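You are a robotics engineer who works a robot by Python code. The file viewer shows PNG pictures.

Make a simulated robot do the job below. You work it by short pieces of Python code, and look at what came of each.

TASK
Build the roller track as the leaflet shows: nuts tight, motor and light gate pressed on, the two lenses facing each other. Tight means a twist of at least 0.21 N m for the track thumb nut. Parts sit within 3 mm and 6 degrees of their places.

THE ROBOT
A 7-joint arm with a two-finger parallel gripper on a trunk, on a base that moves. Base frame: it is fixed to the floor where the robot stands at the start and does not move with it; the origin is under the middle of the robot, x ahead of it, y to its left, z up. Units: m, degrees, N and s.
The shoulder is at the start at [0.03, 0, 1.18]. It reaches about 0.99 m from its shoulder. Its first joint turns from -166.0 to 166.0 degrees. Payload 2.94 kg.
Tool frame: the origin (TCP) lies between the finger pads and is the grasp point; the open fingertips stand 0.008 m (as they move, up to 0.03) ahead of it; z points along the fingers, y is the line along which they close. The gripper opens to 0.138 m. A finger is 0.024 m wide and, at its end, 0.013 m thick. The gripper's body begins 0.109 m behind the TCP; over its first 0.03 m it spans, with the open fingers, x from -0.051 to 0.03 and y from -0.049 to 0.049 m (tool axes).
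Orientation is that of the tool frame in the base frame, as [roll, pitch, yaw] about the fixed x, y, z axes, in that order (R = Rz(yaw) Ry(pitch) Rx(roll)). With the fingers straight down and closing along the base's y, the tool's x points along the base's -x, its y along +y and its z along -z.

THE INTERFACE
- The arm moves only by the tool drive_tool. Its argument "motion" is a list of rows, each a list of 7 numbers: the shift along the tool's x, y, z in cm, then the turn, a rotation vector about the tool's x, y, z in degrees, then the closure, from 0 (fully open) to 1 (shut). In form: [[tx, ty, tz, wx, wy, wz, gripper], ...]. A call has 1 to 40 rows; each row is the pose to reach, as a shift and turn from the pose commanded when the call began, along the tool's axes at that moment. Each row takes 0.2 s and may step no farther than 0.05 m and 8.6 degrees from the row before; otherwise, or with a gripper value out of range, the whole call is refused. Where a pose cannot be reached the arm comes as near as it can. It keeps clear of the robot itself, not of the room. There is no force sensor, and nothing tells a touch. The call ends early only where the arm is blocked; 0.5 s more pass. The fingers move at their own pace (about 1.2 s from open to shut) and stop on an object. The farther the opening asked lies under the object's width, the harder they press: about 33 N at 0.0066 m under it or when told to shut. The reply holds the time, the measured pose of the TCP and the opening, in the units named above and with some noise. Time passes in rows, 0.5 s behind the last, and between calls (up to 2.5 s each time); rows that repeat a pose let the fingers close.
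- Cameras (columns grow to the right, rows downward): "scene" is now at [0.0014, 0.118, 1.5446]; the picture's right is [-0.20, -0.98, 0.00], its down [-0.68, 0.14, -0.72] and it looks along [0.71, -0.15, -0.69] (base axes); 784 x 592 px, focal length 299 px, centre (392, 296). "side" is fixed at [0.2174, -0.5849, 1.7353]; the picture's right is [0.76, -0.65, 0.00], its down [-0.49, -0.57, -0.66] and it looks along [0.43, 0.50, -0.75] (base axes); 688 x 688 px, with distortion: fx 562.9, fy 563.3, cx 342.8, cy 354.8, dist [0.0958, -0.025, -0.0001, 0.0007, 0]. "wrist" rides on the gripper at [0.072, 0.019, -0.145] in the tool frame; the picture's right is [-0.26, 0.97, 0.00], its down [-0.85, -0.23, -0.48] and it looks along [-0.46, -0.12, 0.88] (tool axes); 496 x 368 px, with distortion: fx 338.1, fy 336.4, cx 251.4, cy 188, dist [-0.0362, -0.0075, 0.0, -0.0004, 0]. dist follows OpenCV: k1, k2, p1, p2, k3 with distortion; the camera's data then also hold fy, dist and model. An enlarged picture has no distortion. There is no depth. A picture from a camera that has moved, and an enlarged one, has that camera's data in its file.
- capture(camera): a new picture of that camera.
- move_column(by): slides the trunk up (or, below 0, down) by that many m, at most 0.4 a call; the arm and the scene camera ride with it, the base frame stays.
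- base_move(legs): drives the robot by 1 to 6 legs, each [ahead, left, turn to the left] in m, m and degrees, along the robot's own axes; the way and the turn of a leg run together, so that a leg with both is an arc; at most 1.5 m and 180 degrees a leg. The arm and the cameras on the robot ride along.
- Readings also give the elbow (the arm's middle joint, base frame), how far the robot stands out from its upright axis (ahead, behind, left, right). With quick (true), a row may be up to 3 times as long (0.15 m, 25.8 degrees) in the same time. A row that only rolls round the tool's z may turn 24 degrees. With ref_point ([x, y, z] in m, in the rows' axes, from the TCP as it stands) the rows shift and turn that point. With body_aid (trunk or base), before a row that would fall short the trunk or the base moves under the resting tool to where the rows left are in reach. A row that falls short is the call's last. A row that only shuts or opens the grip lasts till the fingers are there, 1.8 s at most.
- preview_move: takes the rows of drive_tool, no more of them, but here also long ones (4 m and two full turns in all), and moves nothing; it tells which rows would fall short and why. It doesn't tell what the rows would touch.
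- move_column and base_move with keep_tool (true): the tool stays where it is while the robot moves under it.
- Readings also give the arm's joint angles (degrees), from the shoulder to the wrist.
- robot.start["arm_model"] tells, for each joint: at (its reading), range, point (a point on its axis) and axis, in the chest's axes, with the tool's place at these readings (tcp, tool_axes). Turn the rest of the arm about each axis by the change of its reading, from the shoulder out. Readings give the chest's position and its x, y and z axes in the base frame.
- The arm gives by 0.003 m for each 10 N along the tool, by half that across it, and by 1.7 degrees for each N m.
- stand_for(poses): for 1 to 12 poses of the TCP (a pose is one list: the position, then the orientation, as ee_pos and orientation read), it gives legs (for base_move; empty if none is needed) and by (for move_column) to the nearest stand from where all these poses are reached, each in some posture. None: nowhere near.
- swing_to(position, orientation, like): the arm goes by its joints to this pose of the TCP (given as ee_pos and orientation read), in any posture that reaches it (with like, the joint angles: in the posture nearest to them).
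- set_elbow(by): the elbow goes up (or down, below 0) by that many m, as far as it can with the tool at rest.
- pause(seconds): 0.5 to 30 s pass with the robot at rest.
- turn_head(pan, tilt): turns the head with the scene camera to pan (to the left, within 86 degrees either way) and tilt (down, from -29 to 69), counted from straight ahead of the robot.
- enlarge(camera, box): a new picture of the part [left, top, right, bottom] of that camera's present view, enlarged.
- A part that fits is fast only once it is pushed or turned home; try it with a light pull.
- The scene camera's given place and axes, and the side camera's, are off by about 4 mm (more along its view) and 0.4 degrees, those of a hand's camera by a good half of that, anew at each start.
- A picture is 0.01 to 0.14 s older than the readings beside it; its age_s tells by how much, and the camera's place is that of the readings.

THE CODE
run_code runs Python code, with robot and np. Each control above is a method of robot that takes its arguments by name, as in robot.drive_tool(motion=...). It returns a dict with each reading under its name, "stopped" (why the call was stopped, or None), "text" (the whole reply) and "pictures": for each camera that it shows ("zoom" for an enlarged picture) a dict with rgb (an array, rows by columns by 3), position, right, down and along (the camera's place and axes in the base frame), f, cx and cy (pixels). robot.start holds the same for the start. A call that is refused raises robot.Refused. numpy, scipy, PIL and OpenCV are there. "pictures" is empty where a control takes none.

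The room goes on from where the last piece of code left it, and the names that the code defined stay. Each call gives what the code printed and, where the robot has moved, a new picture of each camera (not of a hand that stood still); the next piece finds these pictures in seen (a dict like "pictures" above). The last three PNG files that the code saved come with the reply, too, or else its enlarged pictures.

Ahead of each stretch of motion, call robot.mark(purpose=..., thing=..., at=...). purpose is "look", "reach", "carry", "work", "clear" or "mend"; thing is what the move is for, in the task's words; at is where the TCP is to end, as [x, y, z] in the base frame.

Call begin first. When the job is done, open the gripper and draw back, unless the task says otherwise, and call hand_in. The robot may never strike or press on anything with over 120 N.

Request:
begin()

```text
The code runs in /workdir/runs/start0.
clock: 0.0
ee_pos: [0.3644, 0.2333, 1.1624]
orientation: [179.9, -0.1, -179.9]
finger_gap: 0.1381
joint angles: [-33.4, 5.8, 1.7, 106.2, -0.2, 68.1, 35.2]
elbow: [0.0893, 0.0393, 1.5347]
trunk travel left (down, up): [-0.4, 0.054]
robot x, y, heading: [-0.0004, 0.0003, 0.1]
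stands out: [0.415, 0.283, 0.327, 0.283]
chest position: [-0.0012, -0.0002, 1.1799]
chest axes: [[1.0, 0.0, 0.0], [0.0, 1.0, 0.0], [0.0, 0.0, 1.0]]
head pan, tilt: [-11.8, 43.8]
at 0 s; pictures: scene, wrist, side
```

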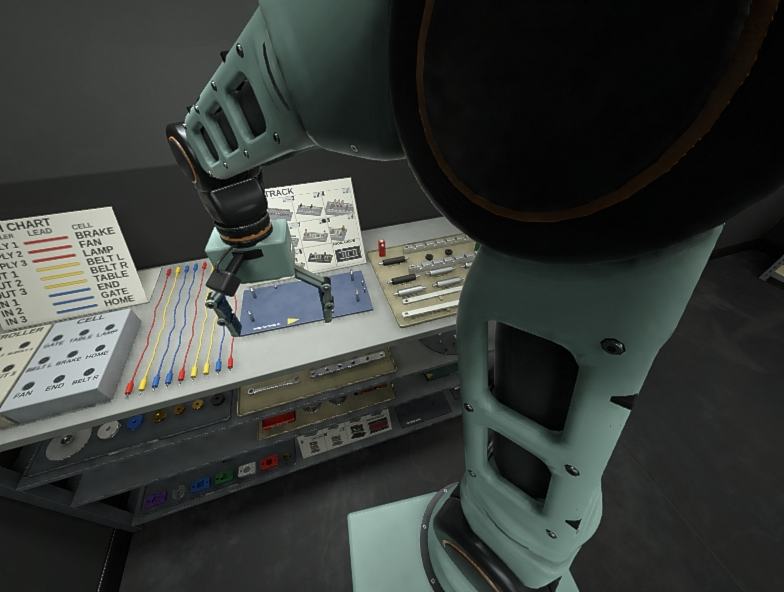

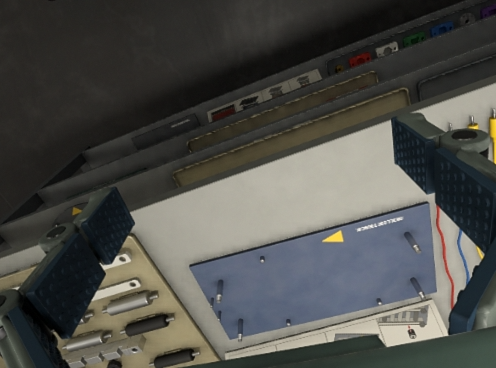

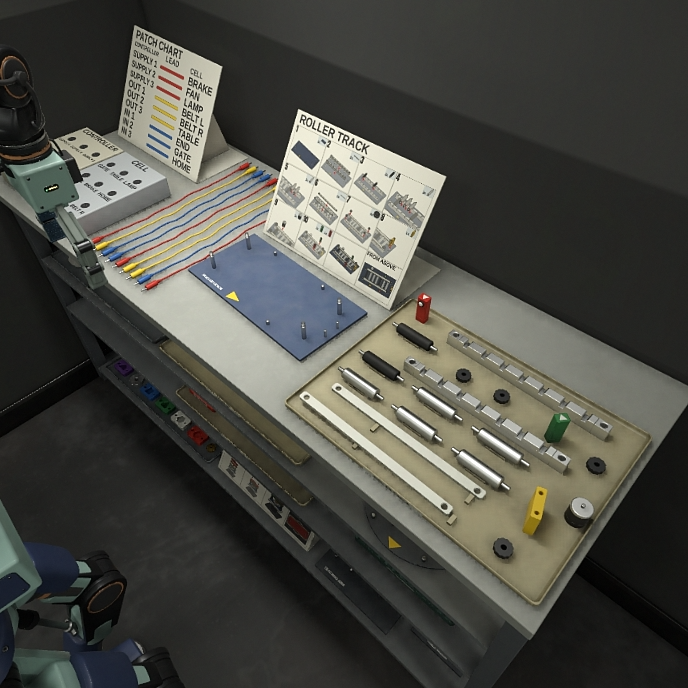

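```python
import numpy as np, cv2
from PIL import Image
print(robot.start.keys())
print(robot.start['arm_model'])
for k,v in robot.start['pictures'].items():
    print(k,{a:b for a,b in v.items() if a!='rgb'})
r=robot.enlarge(camera='side',box=[255,100,455,320])
print(r['text'])
z=r['pictures']['zoom']; print(z['rgb'].shape,{a:b for a,b in z.items() if a!='rgb'})
```

```text
dict_keys(['stopped', 'text', 'clock', 'ee_pos', 'orientation', 'finger_gap', 'joint angles', 'elbow', 'trunk travel left (down, up)', 'robot x, y, heading', 'stands out', 'chest position', 'chest axes', 'head pan, tilt', 'pictures', 'arm_model'])
{'at': [-33.44, 5.75, 1.71, 106.2, -0.18, 68.05, 35.21], 'range': [[-164.0, 164.0], [-84.0, 118.0], [-147.0, 147.0], [2.0, 147.0], [-164.0, 164.0], [-115.0, 115.0], [-172.0, 172.0]], 'point': [[0.03, 0.0, -0.14], [0.03, 0.0, 0.0], [0.039, 0.006, 0.1075], [0.0879, 0.0395, 0.3548], [0.1833, 0.1066, 0.3446], [0.3637, 0.2339, 0.2557], [0.3637, 0.2339, 0.1857]], 'axis': [[0.0, 0.0, -1.0], [-0.551, 0.8345, 0.0], [0.0836, 0.0552, 0.995], [-0.5756, 0.8178, 0.003], [0.7579, 0.5348, -0.3737], [-0.5765, 0.8171, 0.0], [0.0001, 0.0, -1.0]], 'slides': [False, False, False, False, False, False, False], 'tcp': [0.3637, 0.2339, -0.0163], 'tool_axes': [[-1.0, 0.0, -0.0001], [0.0, 1.0, 0.0], [0.0001, 0.0, -1.0]]}
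scene {'position': array([1.4000e-03, 1.1800e-01, 1.5446e+00]), 'right': array([-0.2049, -0.9788,  0.    ]), 'down': array([-0.6777,  0.1419, -0.7216]), 'along': array([ 0.7063, -0.1478, -0.6923]), 'f': 298.6, 'cx': 392.0, 'cy': 296.0, 'age_s': 0.108}
wrist {'position': array([0.293 , 0.2523, 1.309 ]), 'right': array([0.2615, 0.9652, 0.0014]), 'down': array([ 0.8487, -0.2306,  0.4759]), 'along': array([ 0.4597, -0.1233, -0.8795]), 'f': 338.1, 'cx': 251.4, 'cy': 188.0, 'fy': 336.4, 'dist': array([-0.0362, -0.0075,  0.    , -0.0004,  0.    ]), 'model': 'radial', 'age_s': 0.123}
side {'position': array([ 0.2174, -0.5849,  1.7353]), 'right': array([ 0.7562, -0.6543,  0.    ]), 'down': array([-0.4907, -0.5671, -0.6615]), 'along': array([ 0.4329,  0.5003, -0.7499]), 'f': 562.9, 'cx': 342.8, 'cy': 354.8, 'fy': 563.3, 'dist': array([ 0.0958, -0.025 , -0.0001,  0.0007,  0.    ]), 'model': 'radial', 'age_s': 0.105}
3.19 times; it has an f, cx and cy of its own
(688, 688, 3) {'position': array([ 0.2174, -0.5849,  1.7353]), 'right': array([ 0.7562, -0.6543,  0.    ]), 'down': array([-0.4907, -0.5671, -0.6615]), 'along': array([ 0.4329,  0.5003, -0.7499]), 'f': 1797.1, 'cx': 305.4, 'cy': 798.4, 'age_s': 0.105}
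at 0 s; pictures: 002_zoom.png
```

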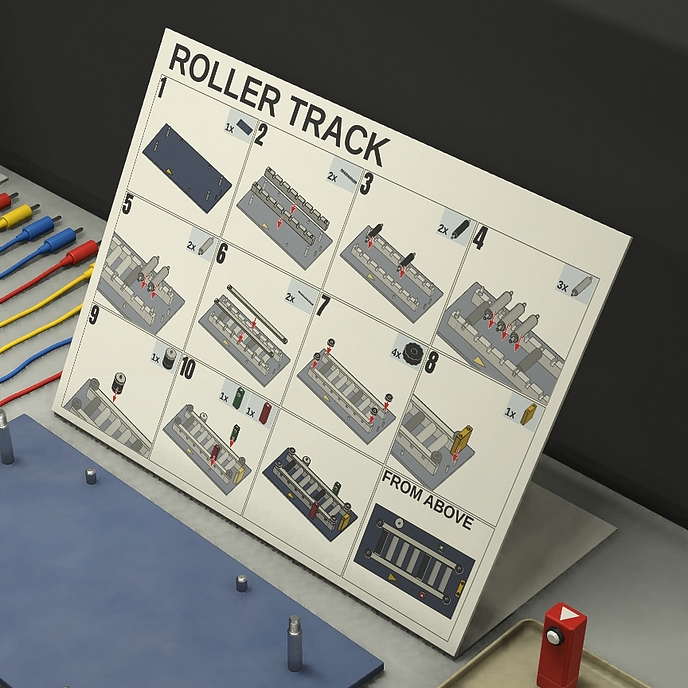

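```python
def zoom(cam,box):
    r=robot.enlarge(camera=cam,box=[float(b) for b in box]); return r['pictures']['zoom']
def save(a,name):
    Image.fromarray(a['rgb'] if isinstance(a,dict) else a).save(name)
Z={}
Z['a']=zoom('side',[275,120,385,230]); save(Z['a'],'a.png')
Z['b']=zoom('side',[335,150,445,260]); save(Z['b'],'b.png')
Z['c']=zoom('side',[262,180,372,290]); save(Z['c'],'c.png')
Z['d']=zoom('side',[320,205,430,315])
```

```text
at 0 s; pictures: a.png, b.png, c.png
```

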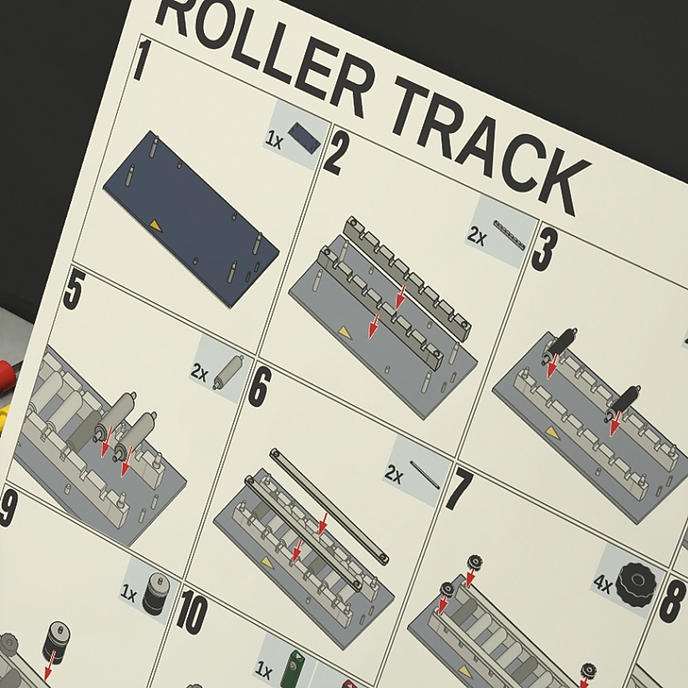

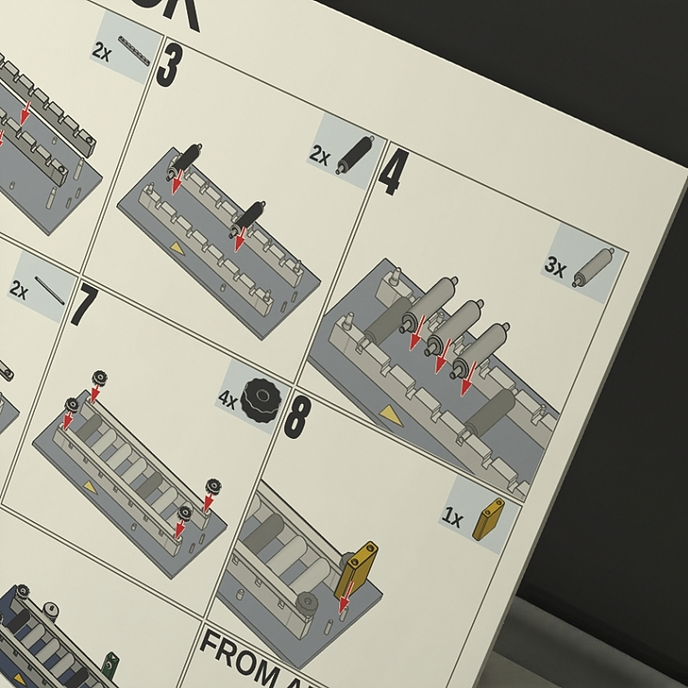

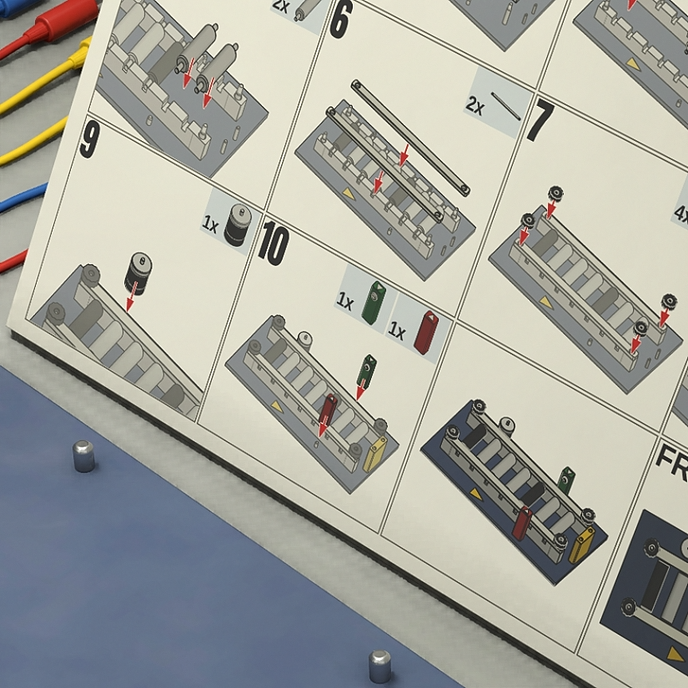

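```python
save(Z['d'],'a.png')
Z['plate']=zoom('side',[180,200,380,400]); save(Z['plate'],'b.png')
Z['tray']=zoom('side',[280,270,660,650]); save(Z['tray'],'c.png')
```

```text
at 0 s; pictures: a.png, b.png, c.png
```

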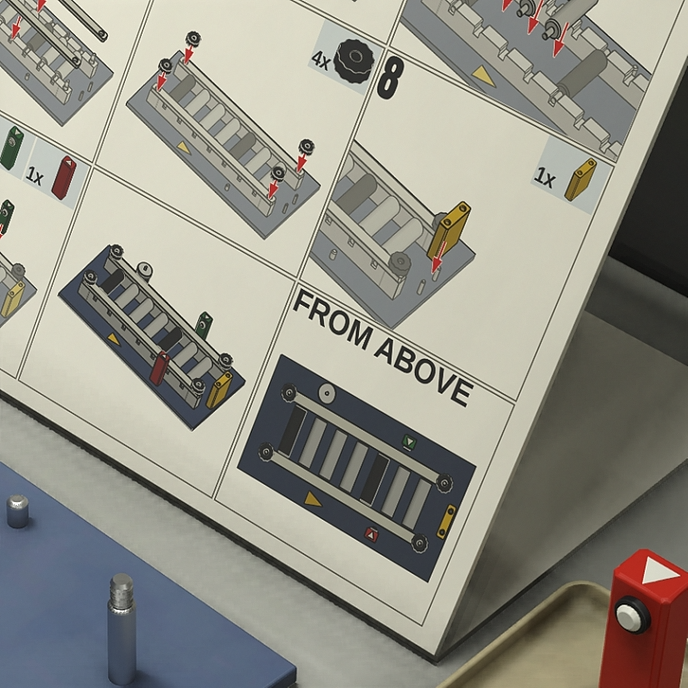

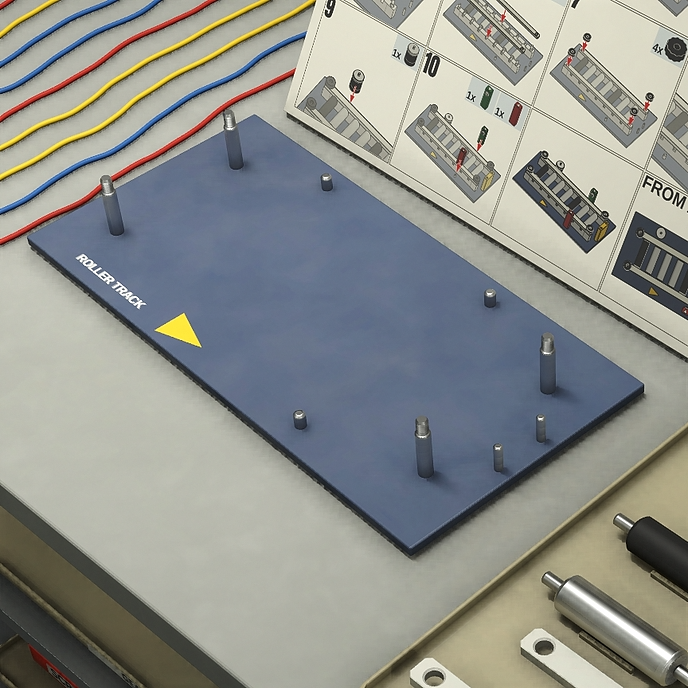

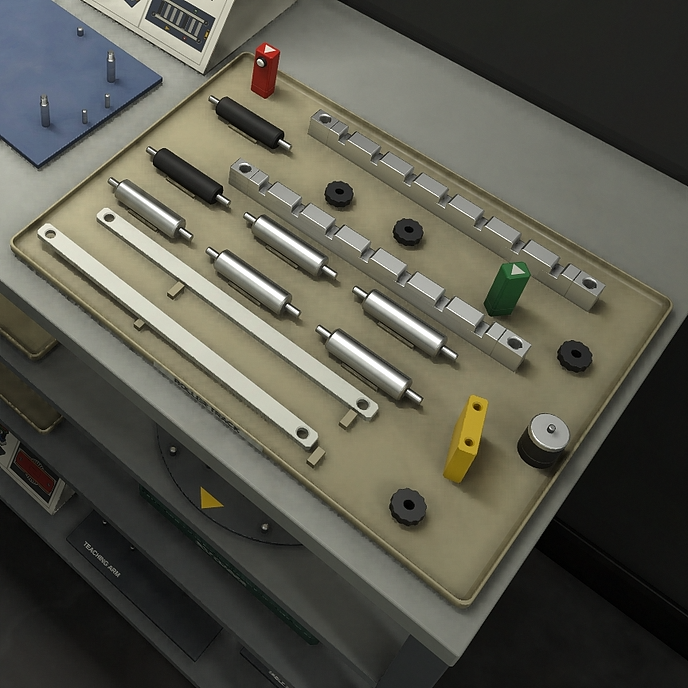

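```python
Z['t1']=zoom('side',[380,280,500,400]); save(Z['t1'],'a.png')
Z['t2']=zoom('side',[500,380,620,500]); save(Z['t2'],'b.png')
Z['t3']=zoom('side',[480,465,600,585]); save(Z['t3'],'c.png')
```

```text
at 0 s; pictures: a.png, b.png, c.png
```

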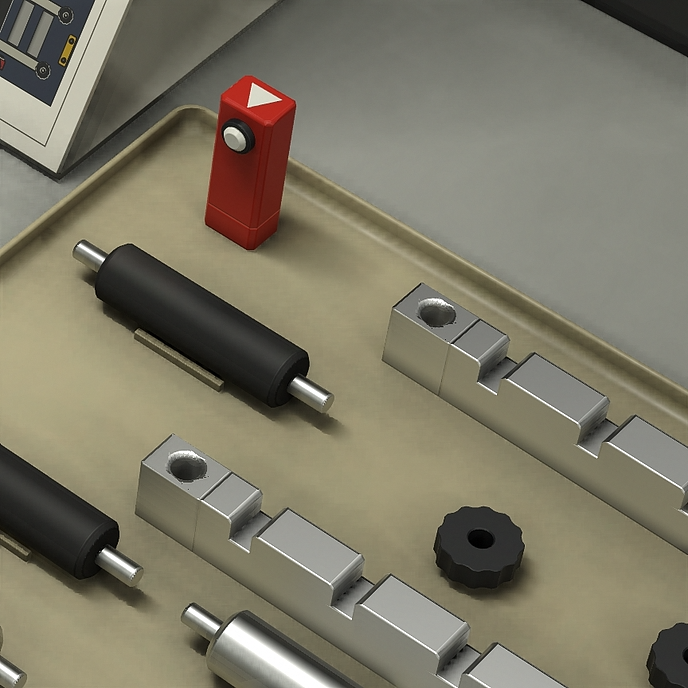

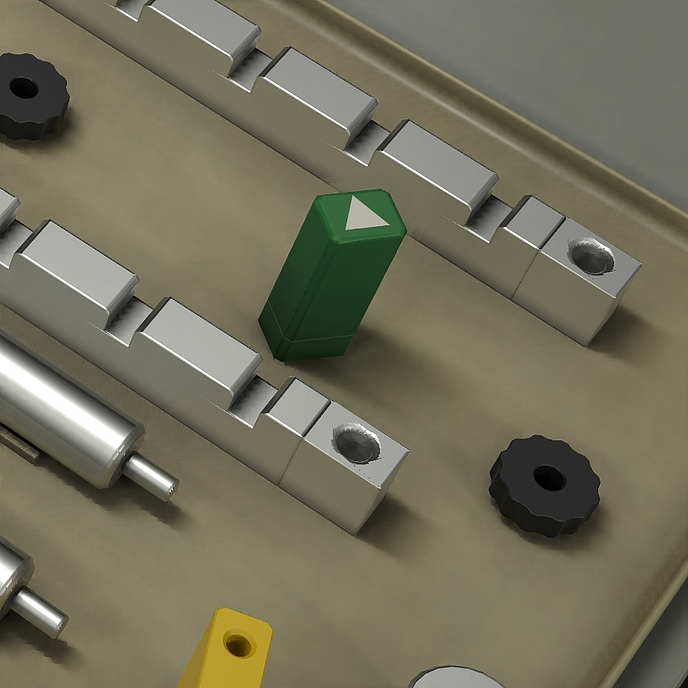

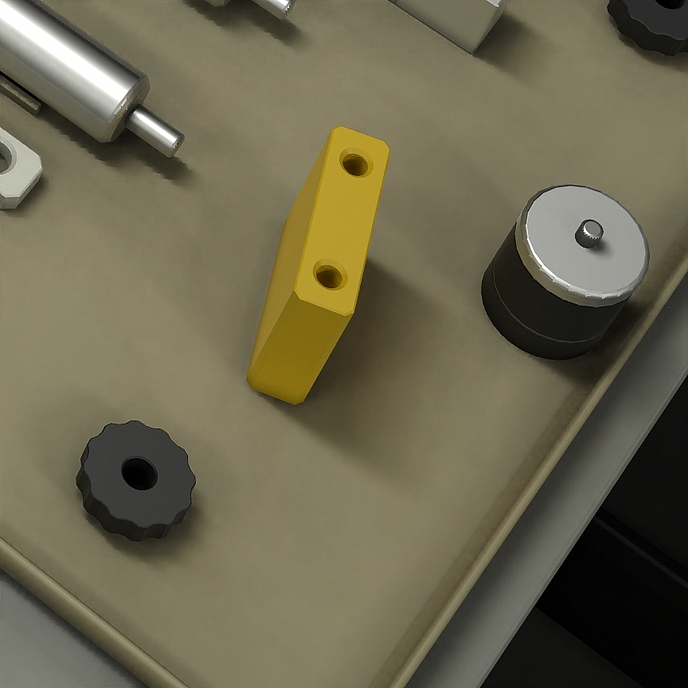

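```python
Z['t4']=zoom('side',[285,340,405,460]); save(Z['t4'],'a.png')
Z['t5']=zoom('side',[400,420,520,540]); save(Z['t5'],'b.png')
Z['p1']=zoom('side',[255,270,370,385]); save(Z['p1'],'c.png')
```

```text
at 0 s; pictures: a.png, b.png, c.png
```

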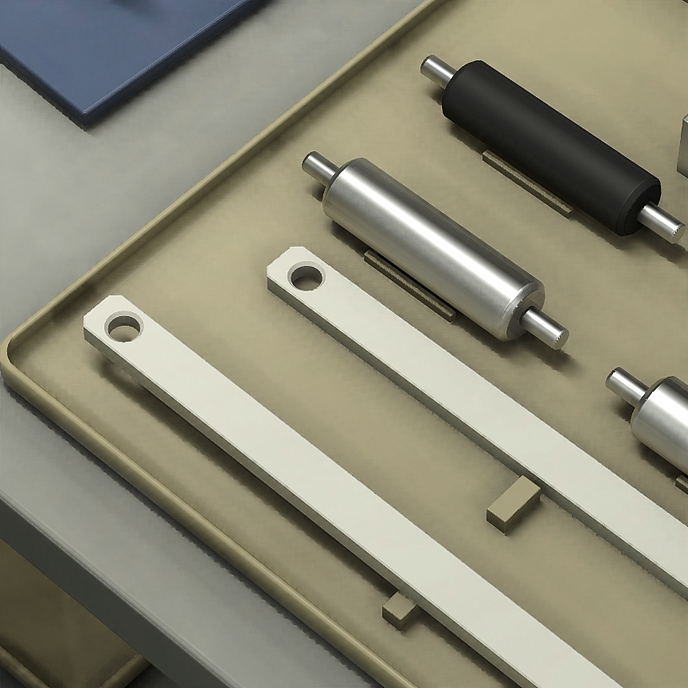

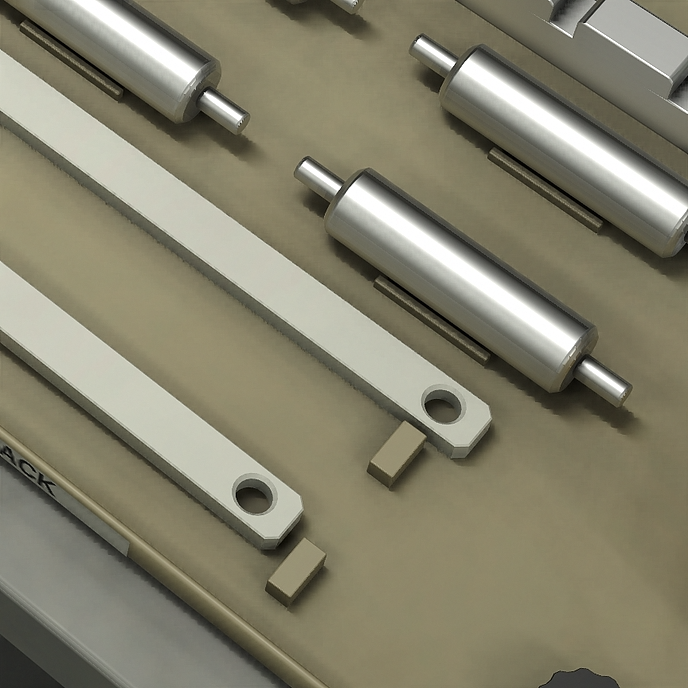

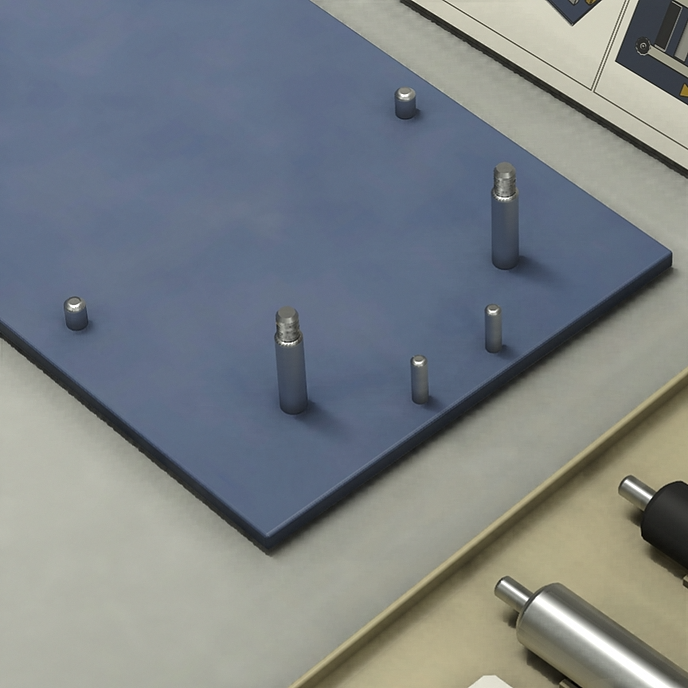

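```python
Z['s1']=zoom('scene',[235,230,385,380]); save(Z['s1'],'a.png')
Z['s2']=zoom('scene',[360,220,490,350]); save(Z['s2'],'b.png')
Z['w1']=zoom('wrist',[180,170,450,368]); save(Z['w1'],'c.png')
for k in ['s1','s2','w1']:
    print(k,Z[k]['rgb'].shape,{a:b for a,b in Z[k].items() if a!='rgb'})
```

```text
s1 (592, 784, 3) {'position': array([1.4000e-03, 1.1800e-01, 1.5446e+00]), 'right': array([-0.2049, -0.9788,  0.    ]), 'down': array([-0.6777,  0.1419, -0.7216]), 'along': array([ 0.7063, -0.1478, -0.6923]), 'f': 1178.6, 'cx': 715.6, 'cy': 260.5, 'age_s': 0.108}
s2 (592, 784, 3) {'position': array([1.4000e-03, 1.1800e-01, 1.5446e+00]), 'right': array([-0.2049, -0.9788,  0.    ]), 'down': array([-0.6777,  0.1419, -0.7216]), 'along': array([ 0.7063, -0.1478, -0.6923]), 'f': 1359.9, 'cx': 241.7, 'cy': 346.1, 'age_s': 0.108}
w1 (369, 496, 3) {'position': array([0.293 , 0.2523, 1.309 ]), 'right': array([0.2615, 0.9652, 0.0014]), 'down': array([ 0.8487, -0.2306,  0.4759]), 'along': array([ 0.4597, -0.1233, -0.8795]), 'f': 605.9, 'cx': 129.5, 'cy': 33.9, 'age_s': 0.123}
at 0 s; pictures: a.png, b.png, c.png
```

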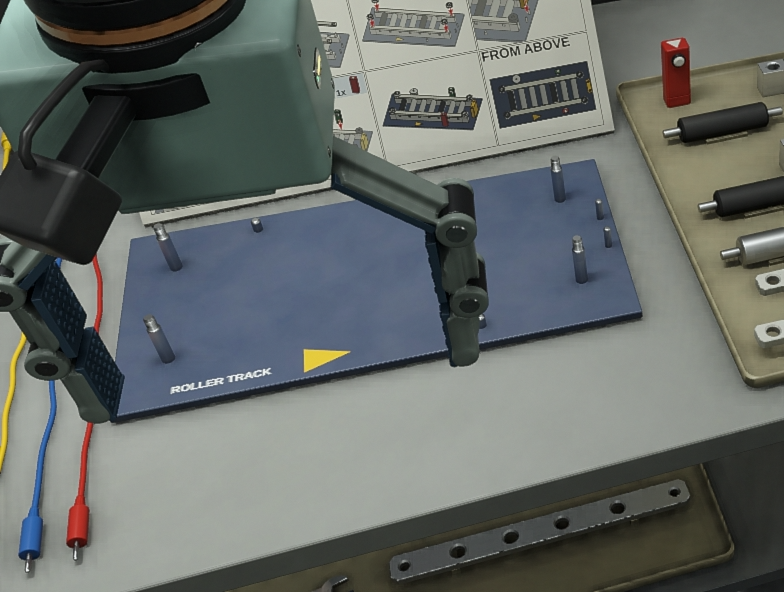

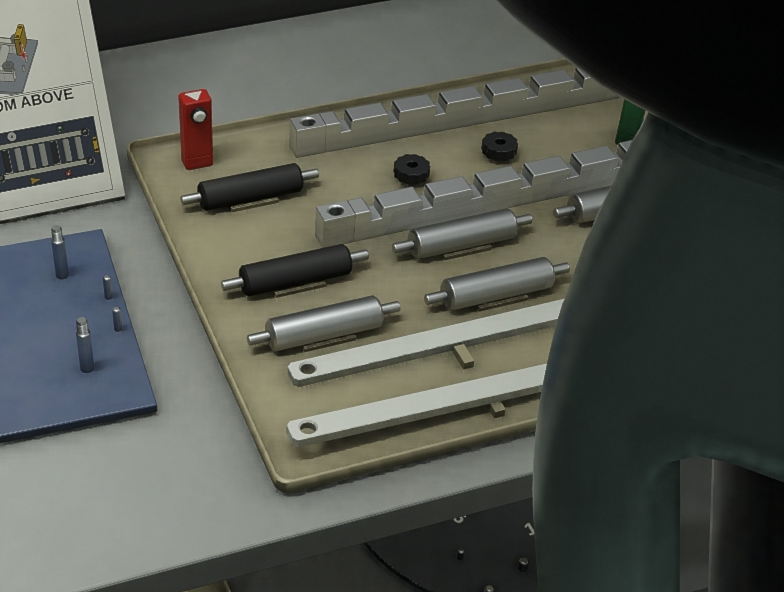

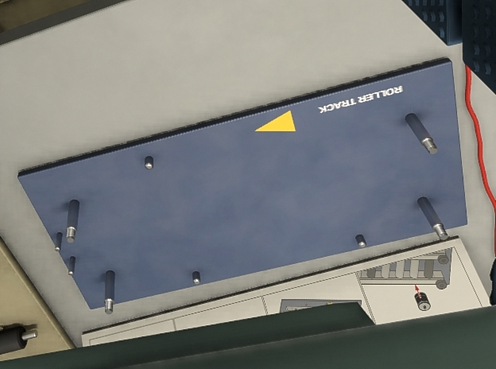

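```python
from scipy.spatial.transform import Rotation as Rot
from scipy.optimize import least_squares
np.set_printoptions(precision=4,suppress=True,linewidth=160)
def ray(c,uv):
    u,v=uv
    if 'dist' in c and c.get('dist') is not None:
        K=np.array([[c['f'],0,c['cx']],[0,c.get('fy',c['f']),c['cy']],[0,0,1]])
        x,y=cv2.undistortPoints(np.array([[[u,v]]],float),K,np.array(c['dist']))[0,0]
    else:
        x=(u-c['cx'])/c['f']; y=(v-c['cy'])/c.get('fy',c['f'])
    d=x*np.array(c['right'])+y*np.array(c['down'])+np.array(c['along'])
    return np.array(c['position'],float), d/np.linalg.norm(d)
def proj(c,P):
    P=np.atleast_2d(np.array(P,float))-c['position']
    X=np.stack([P@c['right'],P@c['down'],P@c['along']],1)
    x=X[:,0]/X[:,2]; y=X[:,1]/X[:,2]
    if 'dist' in c and c.get('dist') is not None:
        k1,k2,p1,p2,k3=c['dist']; r2=x*x+y*y; s=1+k1*r2+k2*r2**2+k3*r2**3
        x,y=x*s+2*p1*x*y+p2*(r2+2*x*x), y*s+p1*(r2+2*y*y)+2*p2*x*y
    o=np.stack([c['f']*x+c['cx'],c.get('fy',c['f'])*y+c['cy']],1)
    return o if len(o)>1 else o[0]
def onz(c,uv,z):
    o,d=ray(c,uv); return o+d*(z-o[2])/d[2]
def tri(*obs):
    A=np.zeros((3,3));b=np.zeros(3);rs=[]
    for c,uv in obs:
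        o,d=ray(c,uv);M=np.eye(3)-np.outer(d,d);A+=M;b+=M@o;rs.append((o,M))
    P=np.linalg.solve(A,b)
    return P,[round(float(np.linalg.norm(M@(P-o)))*1000,1) for o,M in rs]
pl,s1,s2,w1=Z['plate'],Z['s1'],Z['s2'],Z['w1']
print('corner FL',tri((pl,(27,238)),(s1,(110,417)),(w1,(451,60))))
print('corner FR',tri((pl,(412,548)),(s1,(641,314)),(w1,(18,176))))
print('corner BR',tri((pl,(645,385)),(s1,(594,159)),(w1,(91,309))))
print('corner BL',tri((pl,(253,114)),(s1,(131,239)),(w1,(468,222))))
print('stud FL',tri((pl,(107,178)),(s1,(149,318)),(w1,(433,150))))
print('stud BL',tri((pl,(229,112)),(s1,(158,226))))
print('stud FR',tri((pl,(422,419)),(s1,(577,237)),(w1,(71,238))))
print('stud BR',tri((pl,(548,337)),(s1,(555,159)),(w1,(109,310))))
print('pin motor',tri((pl,(326,177)),(s1,(255,220)),(w1,(362,244))))
print('pin green',tri((pl,(490,292)),(w1,(197,281))))
print('pin red',tri((pl,(299,413)),(w1,(149,165))))
print('pin stop f',tri((pl,(498,447)),(s1,(607,229)),(w1,(58,249))))
print('pin stop b',tri((pl,(541,418)),(s1,(599,201)),(w1,(71,273))))
t1=Z['t1'];t4=Z['t4']
print('rail far hole L',tri((t1,(436,312)),(s2,(308,122))))
print('rail near hole L',tri((t1,(187,465)),(s2,(336,210))))
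print('strip far hole L',tri((t4,(306,276)),(s2,(307,368))))
print('strip near hole L',tri((t4,(124,326)),(s2,(308,427))))
print('nut1',tri((t1,(480,538)),(s2,(412,164))))
print('red top',tri((t1,(258,96)),(s2,(194,94))))
```

```text
corner FL (array([0.623 , 0.4446, 0.8625]), [2.8, 4.0, 4.5])
corner FR (array([0.6477, 0.0447, 0.8627]), [1.0, 1.6, 1.3])
corner BR (array([0.8466, 0.0563, 0.8645]), [2.8, 2.6, 2.5])
corner BL (array([0.821 , 0.457 , 0.8638]), [2.8, 3.9, 4.6])
stud FL (array([0.6745, 0.4089, 0.9086]), [2.4, 3.1, 3.8])
stud BL (array([0.7746, 0.41  , 0.9125]), [1.3, 1.3])
stud FR (array([0.6924, 0.087 , 0.9111]), [2.2, 3.5, 2.4])
stud BR (array([0.7964, 0.0931, 0.9102]), [2.3, 2.6, 2.2])
pin motor (array([0.811 , 0.3505, 0.8747]), [3.1, 3.0, 3.4])
pin green (array([0.8211, 0.182 , 0.8731]), [2.0, 2.0])
pin red (array([0.6582, 0.1723, 0.8724]), [0.9, 0.9])
pin stop f (array([0.7279, 0.0597, 0.8846]), [2.4, 2.5, 2.3])
pin stop b (array([0.7638, 0.0616, 0.8848]), [2.6, 2.7, 2.4])
rail far hole L (array([ 0.9179, -0.1311,  0.8925]), [1.6, 1.6])
rail near hole L (array([ 0.798 , -0.1239,  0.8928]), [1.5, 1.5])
strip far hole L (array([ 0.6552, -0.0666,  0.8711]), [1.7, 1.7])
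strip near hole L (array([ 0.5897, -0.0506,  0.8832]), [1.5, 1.5])
nut1 (array([ 0.86  , -0.2053,  0.8794]), [1.9, 1.9])
red top (array([ 0.9195, -0.036 ,  0.931 ]), [2.2, 2.2])
at 0 s; pictures: none, as the robot has not moved
```

```python
import time
S0=robot.start['pictures']['side']
t2,t3,t5=Z['t2'],Z['t3'],Z['t5']
tr=Z['tray']
for n,uv in [('table near right corner',(531,634)),('table edge mid',(320,447)),('table edge left',(110,277)),('table far right',(687,385))]:
    print(n,onz(S0,uv,0.855))
print('edge scene',onz(s1,(784,420),0.855),onz(s1,(75,590),0.855))
print('rail far R',onz(t2,(591,255),0.8925),' L',onz(t1,(436,312),0.8925))
print('rail near R',onz(t2,(357,443),0.8925),' L',onz(t1,(187,465),0.8925))
print('green top',onz(t2,(361,215),0.931))
print('nut2',onz(t2,(24,88),0.879),'nut3',onz(t2,(548,478),0.879),'nut4',onz(t3,(139,472),0.879))
print('stop',onz(t3,(355,163),0.93),onz(t3,(330,275),0.93))
print('motor',onz(t3,(585,243),0.91))
print('strip far R',onz(t5,(443,405),0.871),'near R',onz(t5,(255,494),0.871))
print('leaflet',tri((Z['d'],(437,660)),(s1,(614,132))), tri((pl,(286,114)),(s1,(140,223))))
print(onz(z,(165,28),1.08))
Z['s3']=zoom('scene',[250,165,380,295]); save(Z['s3'],'a.png')
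Z['p2']=zoom('side',[180,205,295,320]); save(Z['p2'],'b.png')
Z['g']=zoom('side',[0,140,160,300]); save(Z['g'],'c.png')
```

```text
table near right corner [ 0.5817 -0.5725  0.855 ]
table edge mid [ 0.548  -0.1394  0.855 ]
table edge left [0.4731 0.5404 0.855 ]
table far right [ 1.1775 -0.4916  0.855 ]
edge scene [ 0.5275 -0.0438  0.855 ] [0.486  0.4449 0.855 ]
rail far R [ 0.9447 -0.449   0.8925]  L [ 0.916  -0.1324  0.8925]
rail near R [ 0.8328 -0.4412  0.8925]  L [ 0.7965 -0.1249  0.8925]
green top [ 0.8721 -0.4021  0.931 ]
nut2 [ 0.8735 -0.2877  0.879 ] nut3 [ 0.8757 -0.4834  0.879 ] nut4 [ 0.6411 -0.4732  0.879 ]
stop [ 0.728  -0.4636  0.93  ] [ 0.6962 -0.4789  0.93  ]
motor [ 0.7681 -0.5159  0.91  ]
strip far R [ 0.6882 -0.3846  0.871 ] near R [ 0.6259 -0.3678  0.871 ]
leaflet (array([0.8877, 0.0296, 0.861 ]), [1.7, 1.7]) (array([0.8443, 0.4489, 0.8585]), [3.9, 3.9])
[1.0383 0.5316 1.08  ]
at 0 s; pictures: a.png, b.png, c.png
```

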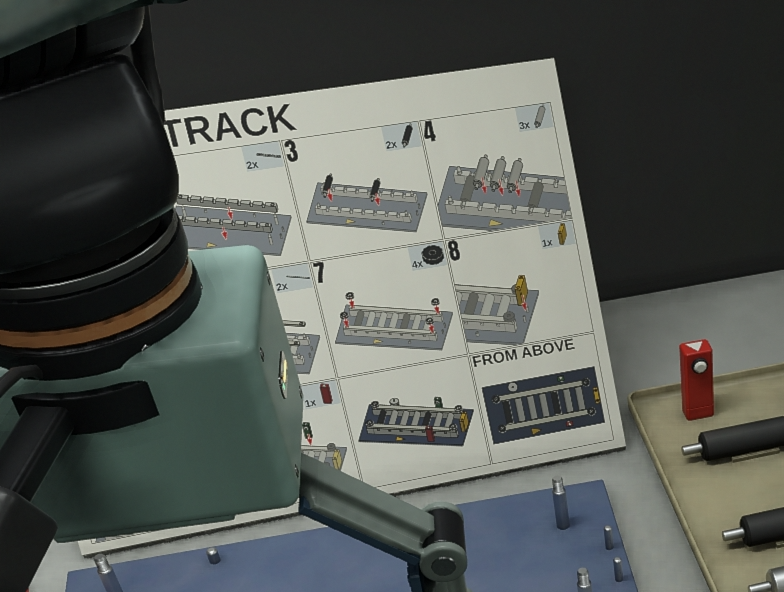

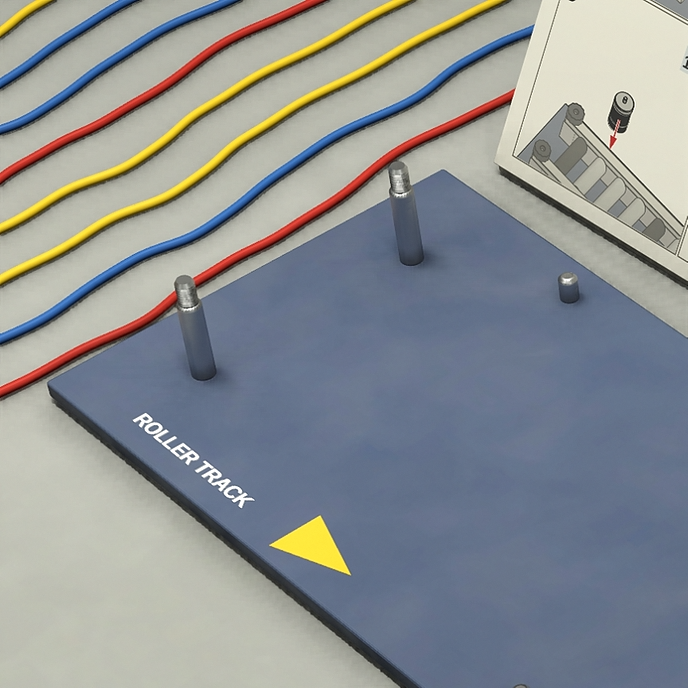

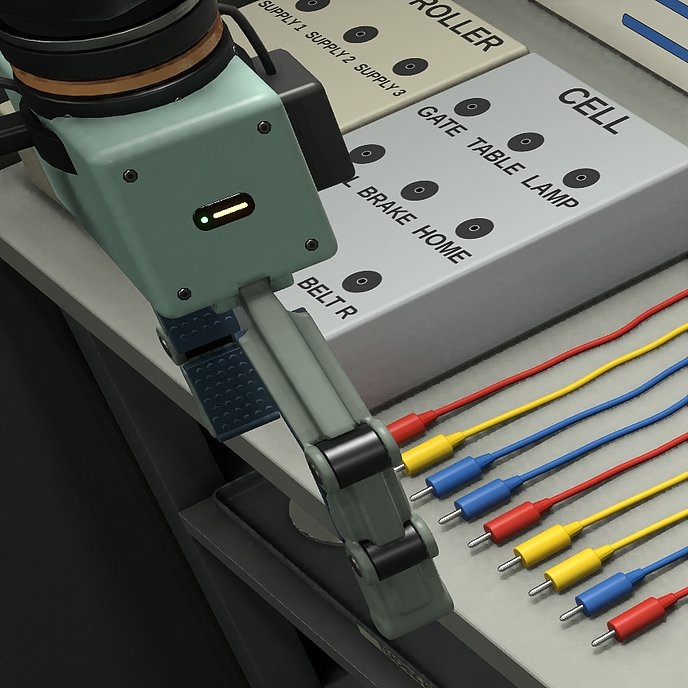

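```python
LR=np.array([0.8877,0.0296,0.861]); 
TR,e=tri((z,(633,237)),(Z['s3'],(554,59))); print('leaflet top right',TR,e)
def rect(c,quad,W,H):
    M=cv2.getPerspectiveTransform(np.float32(quad),np.float32([[0,0],[W,0],[W,H],[0,H]]))
    return cv2.warpPerspective(c['rgb'],M,(W,H),flags=cv2.INTER_CUBIC)
zz=zoom('side',[350,245,410,305])
save(zz,'a.png')
save(rect(Z['d'],[(281,353),(476,464),(428,582),(238,468)],1000,500),'b.png')
save(rect(z,[(165,28),(633,237),(458,655),(53,412)],1300,960),'c.png')
```

```text
leaflet top right [1.0369 0.047  1.1225] [1.8, 1.8]
at 0 s; pictures: a.png, b.png, c.png
```

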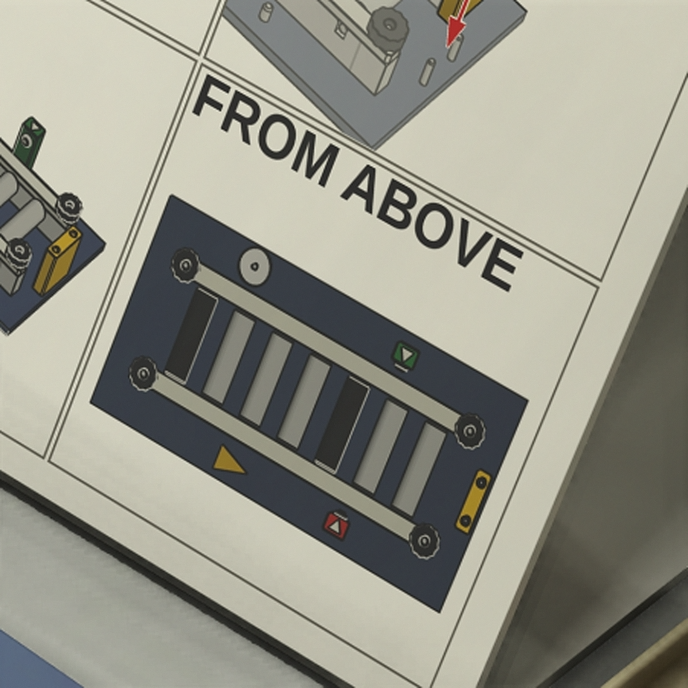

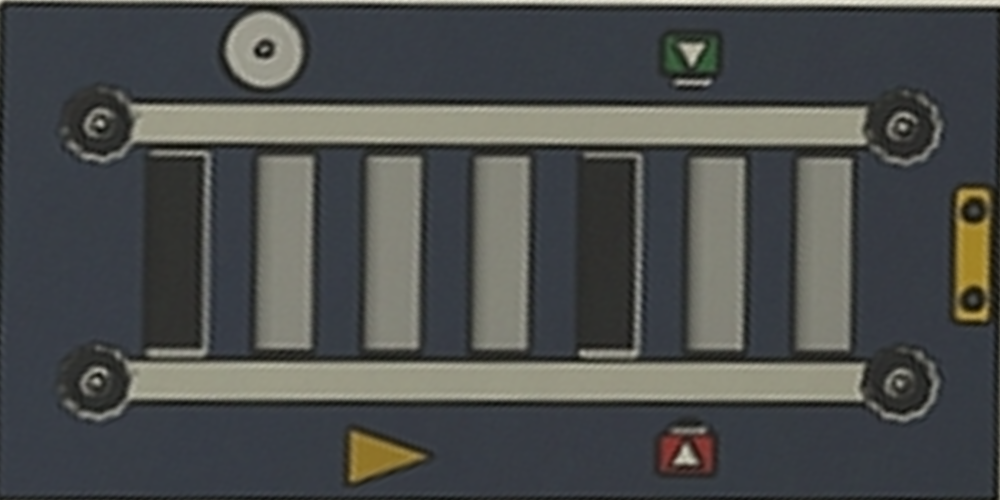

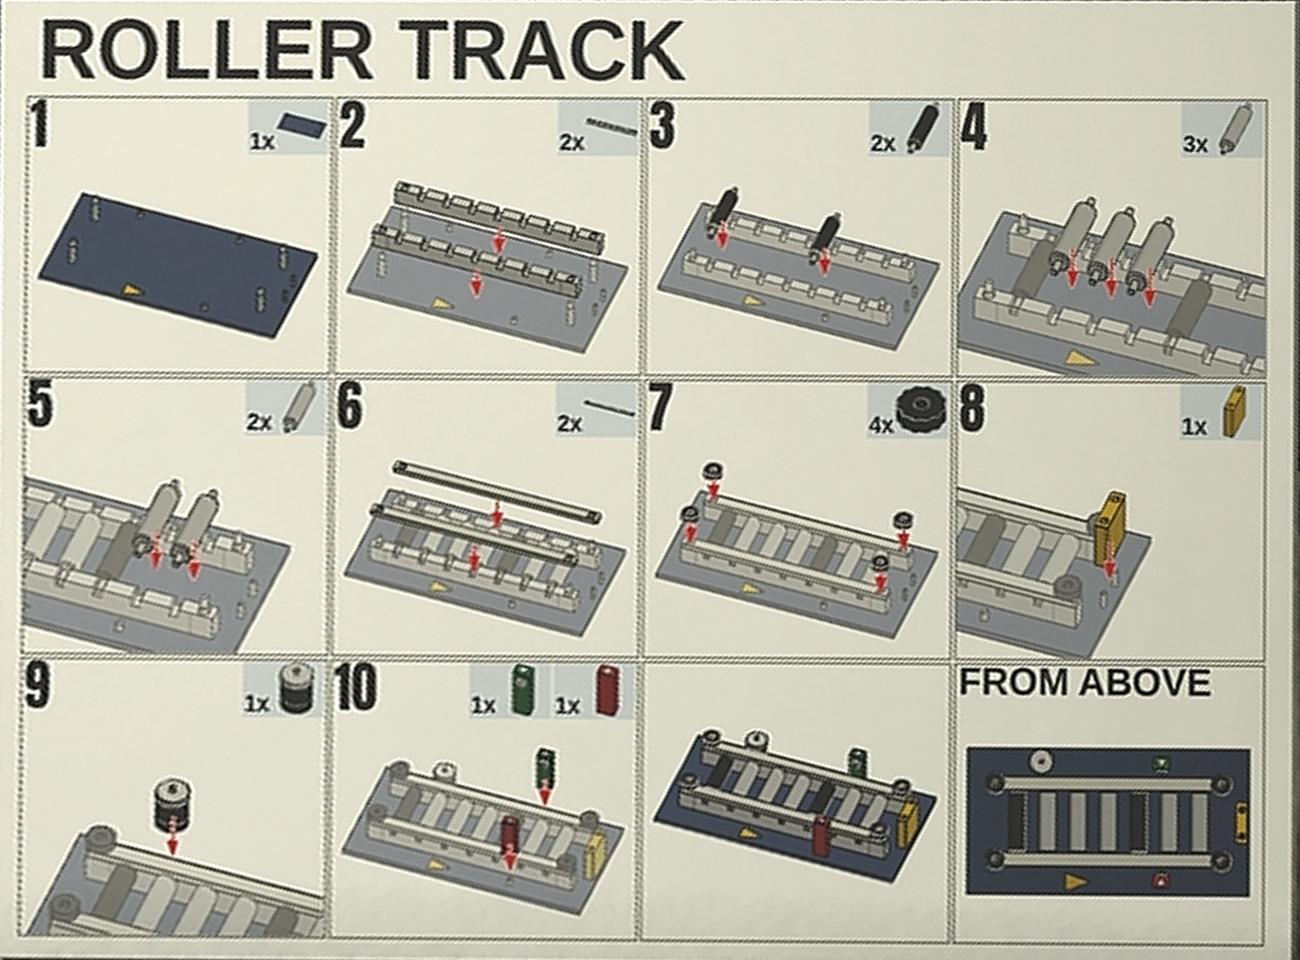

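```python
for i in range(4):
    r=robot.capture(camera='wrist')
    c=r['pictures']['wrist']
    print({k:v for k,v in r.items() if k not in('pictures',)}, c['position'],c['along'],c['right'])
print(repr(c['position']), [float(v) for v in c['position']],[float(v) for v in c['along']])
Z['sh']=zoom('scene',[200,330,520,592]); save(Z['sh'],'a.png')
Z['sh2']=zoom('side',[0,300,388,688]); save(Z['sh2'],'b.png')
```

```text
{'stopped': None, 'text': 'taken', 'taken': ''} [0.293  0.2523 1.309 ] [ 0.4597 -0.1233 -0.8795] [0.2615 0.9652 0.0014]
{'stopped': None, 'text': 'taken', 'taken': ''} [0.293  0.2523 1.309 ] [ 0.4597 -0.1233 -0.8795] [0.2615 0.9652 0.0014]
{'stopped': None, 'text': 'taken', 'taken': ''} [0.293  0.2523 1.309 ] [ 0.4597 -0.1233 -0.8795] [0.2615 0.9652 0.0014]
{'stopped': None, 'text': 'taken', 'taken': ''} [0.293  0.2523 1.309 ] [ 0.4597 -0.1233 -0.8795] [0.2615 0.9652 0.0014]
array([0.293 , 0.2523, 1.309 ]) [0.293, 0.2523, 1.309] [0.4597, -0.1233, -0.8795]
at 0 s; pictures: a.png, b.png
```

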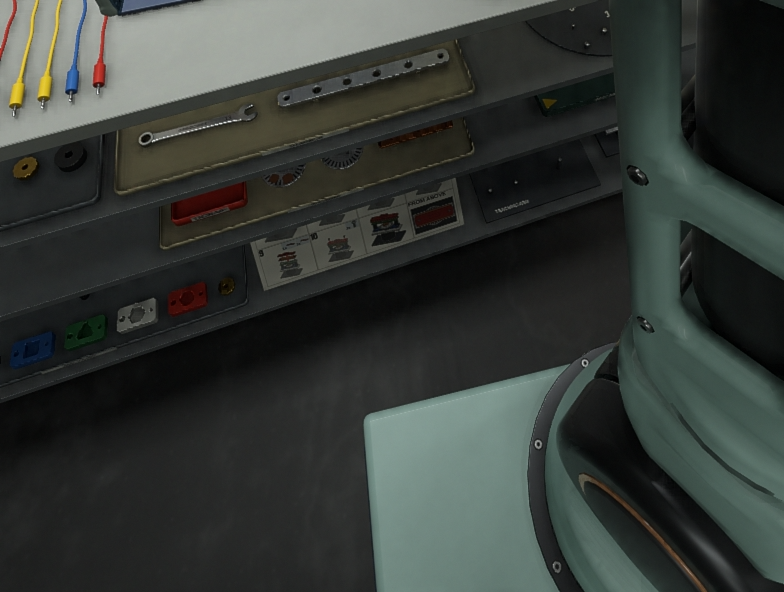

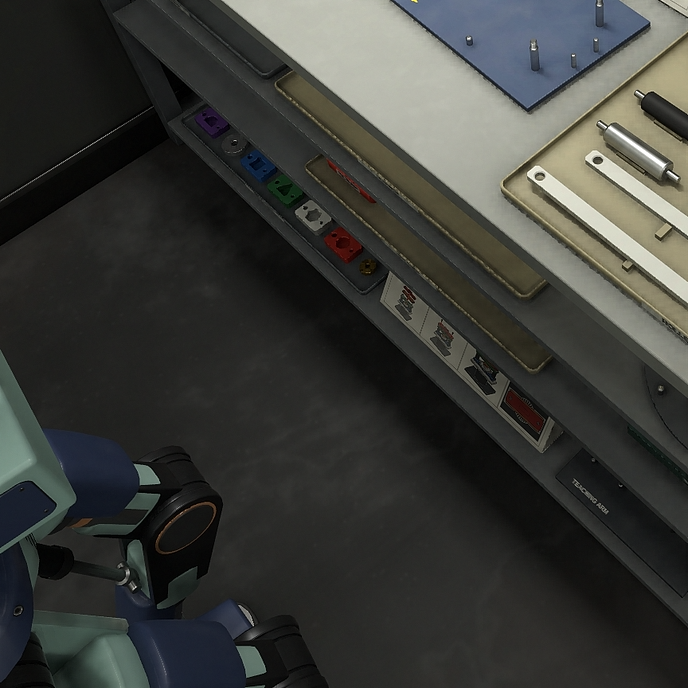

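```python
sh,sh2=Z['sh'],Z['sh2']
print('shelf1 tray FR',tri((sh,(474,93)),(sh2,(527,297))))
print('shelf1 tray FL',tri((sh,(117,192)),(sh2,(276,86))))
print('shelf2 tray FR',tri((sh,(472,152)),(sh2,(534,374))))
print('bottom leaflet',tri((sh,(265,290)),(sh2,(381,302))),tri((sh,(465,223)),(sh2,(541,451))))
for zz_ in (0.12,0.15,0.18):
    print(zz_,onz(sh,(300,302),zz_),onz(sh2,(450,385),zz_),onz(sh2,(170,125),zz_))
AM=robot.start['arm_model']
def fk(q):
    R=np.eye(3);t=np.zeros(3);pts=[]
    for i in range(7):
        p=np.array(AM['point'][i]);a=np.array(AM['axis'][i]);a=a/np.linalg.norm(a)
        pts.append(R@p+t)
        Ri=Rot.from_rotvec(a*np.radians(q[i]-AM['at'][i])).as_matrix()
        t=R@(p-Ri@p)+t; R=R@Ri
    return R@np.array(AM['tcp'])+t, R@np.array(AM['tool_axes']).T, pts
print(fk(AM['at'])[:2])
def Rdown(psi): return Rot.from_euler('xyz',[180,0,180+psi],degrees=True).as_matrix()
def eul(R): return Rot.from_matrix(R).as_euler('xyz',degrees=True)
for P,psi in [([0.93,-0.291,0.91],95),([0.815,-0.283,0.91],95),([0.785,0.25,0.96],93)]:
    print(robot.stand_for(poses=[list(P)+list(eul(Rdown(psi)))]))
print(robot.stand_for(poses=[[0.93,-0.291,0.91]+list(eul(Rdown(95))),[0.785,0.25,0.97]+list(eul(Rdown(93)))]))
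```

```text
shelf1 tray FR (array([ 0.5769, -0.0173,  0.6038]), [1.7, 1.7])
shelf1 tray FL (array([0.5181, 0.5118, 0.6057]), [2.4, 2.4])
shelf2 tray FR (array([ 0.5765, -0.0178,  0.4034]), [2.4, 2.4])
bottom leaflet (array([0.5367, 0.4115, 0.0851]), [0.9, 0.9]) (array([ 0.5799, -0.0043,  0.099 ]), [0.5, 0.5])
0.12 [0.4892 0.3389 0.12  ] [0.5305 0.1783 0.12  ] [0.426  1.0259 0.12  ]
0.15 [0.4789 0.3343 0.15  ] [0.5247 0.1641 0.15  ] [0.4221 0.996  0.15  ]
0.18 [0.4687 0.3296 0.18  ] [0.5189 0.15   0.18  ] [0.4182 0.966  0.18  ]
(array([ 0.3637,  0.2339, -0.0163]), array([[-1.    ,  0.    ,  0.0001],
       [ 0.    ,  1.    ,  0.    ],
       [-0.0001,  0.    , -1.    ]]))
{'stopped': None, 'text': 'legs: [[0.3, -0.525, 0.0]]\nby: 0.0', 'legs': [[0.3, -0.525, 0.0]], 'by': 0.0, 'pictures': {}}
{'stopped': None, 'text': 'legs: [[0.225, -0.15, 0.0]]\nby: 0.0', 'legs': [[0.225, -0.15, 0.0]], 'by': 0.0, 'pictures': {}}
{'stopped': None, 'text': 'legs: [[0.225, 0.075, 0.0]]\nby: 0.0', 'legs': [[0.225, 0.075, 0.0]], 'by': 0.0, 'pictures': {}}
{'stopped': None, 'text': 'legs: None\nby: None', 'legs': None, 'by': None, 'pictures': {}}
at 0 s; pictures: scene, wrist, side
```

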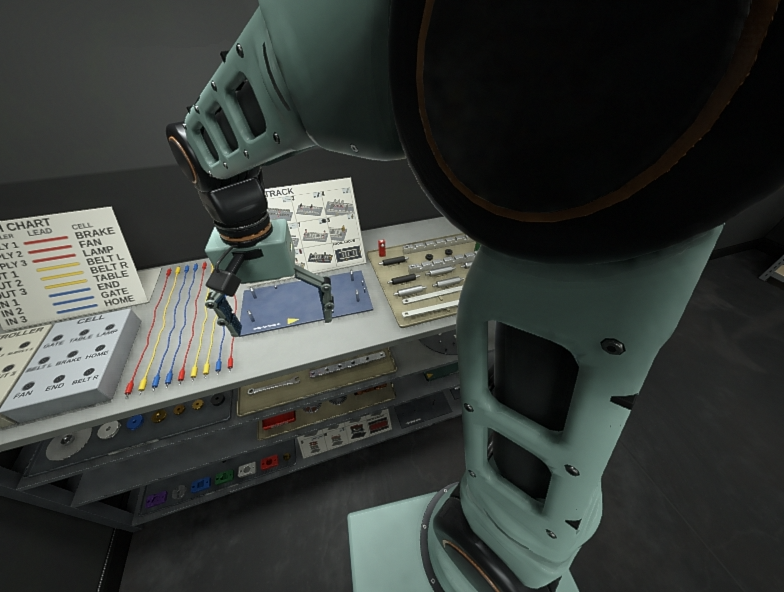

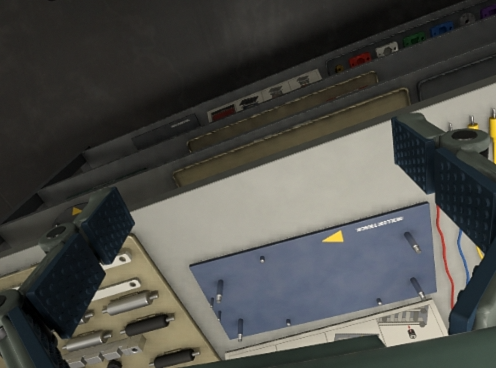

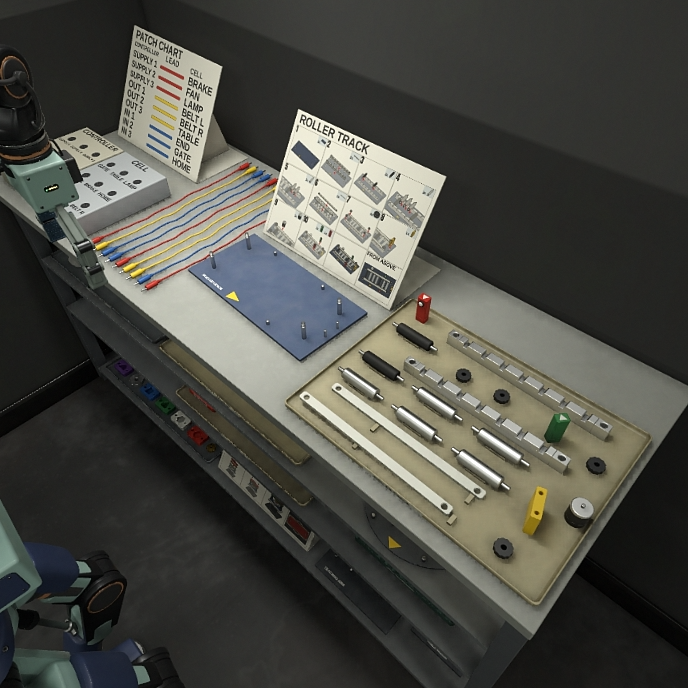

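```python
def ony(c,uv,y):
    o,d=ray(c,uv); return o+d*(y-o[1])/d[1]
for y in (0.08,0.12,0.16): print('left knee',ony(sh2,(222,510),y),'foot',ony(sh2,(258,615),y))
for y in (-0.08,-0.12): print('right knee',ony(sh2,(310,660),y))
R0=Rdown(0); P0=np.array([0.3637,0.2339,1.1636])
def row_for(P,R,g,Pc,Rc):
    return list(Rc.T@(np.array(P)-Pc)*100)+list(Rot.from_matrix(Rc.T@R).as_rotvec(degrees=True))+[g]
for x in (0.68,0.70,0.71,0.72,0.73,0.74):
    rr=robot.preview_move(motion=[row_for([x,0,0.91],Rdown(0),0,P0,R0)])
    print(x,rr['text'])
```

```text
left knee [0.1569 0.08   0.4321] foot [0.1096 0.08   0.0869]
left knee [0.1533 0.12   0.3537] foot [ 0.1031  0.12   -0.0123]
left knee [0.1497 0.16   0.2753] foot [ 0.0966  0.16   -0.1115]
right knee [ 0.1454 -0.08    0.2526]
right knee [ 0.1511 -0.12    0.3701]
0.68 every row is in reach
0.7 every row is in reach
0.71 every row is in reach
0.72 every row is in reach
0.73 every row is in reach
0.74 every row is in reach
at 0 s; pictures: scene, wrist, side
```

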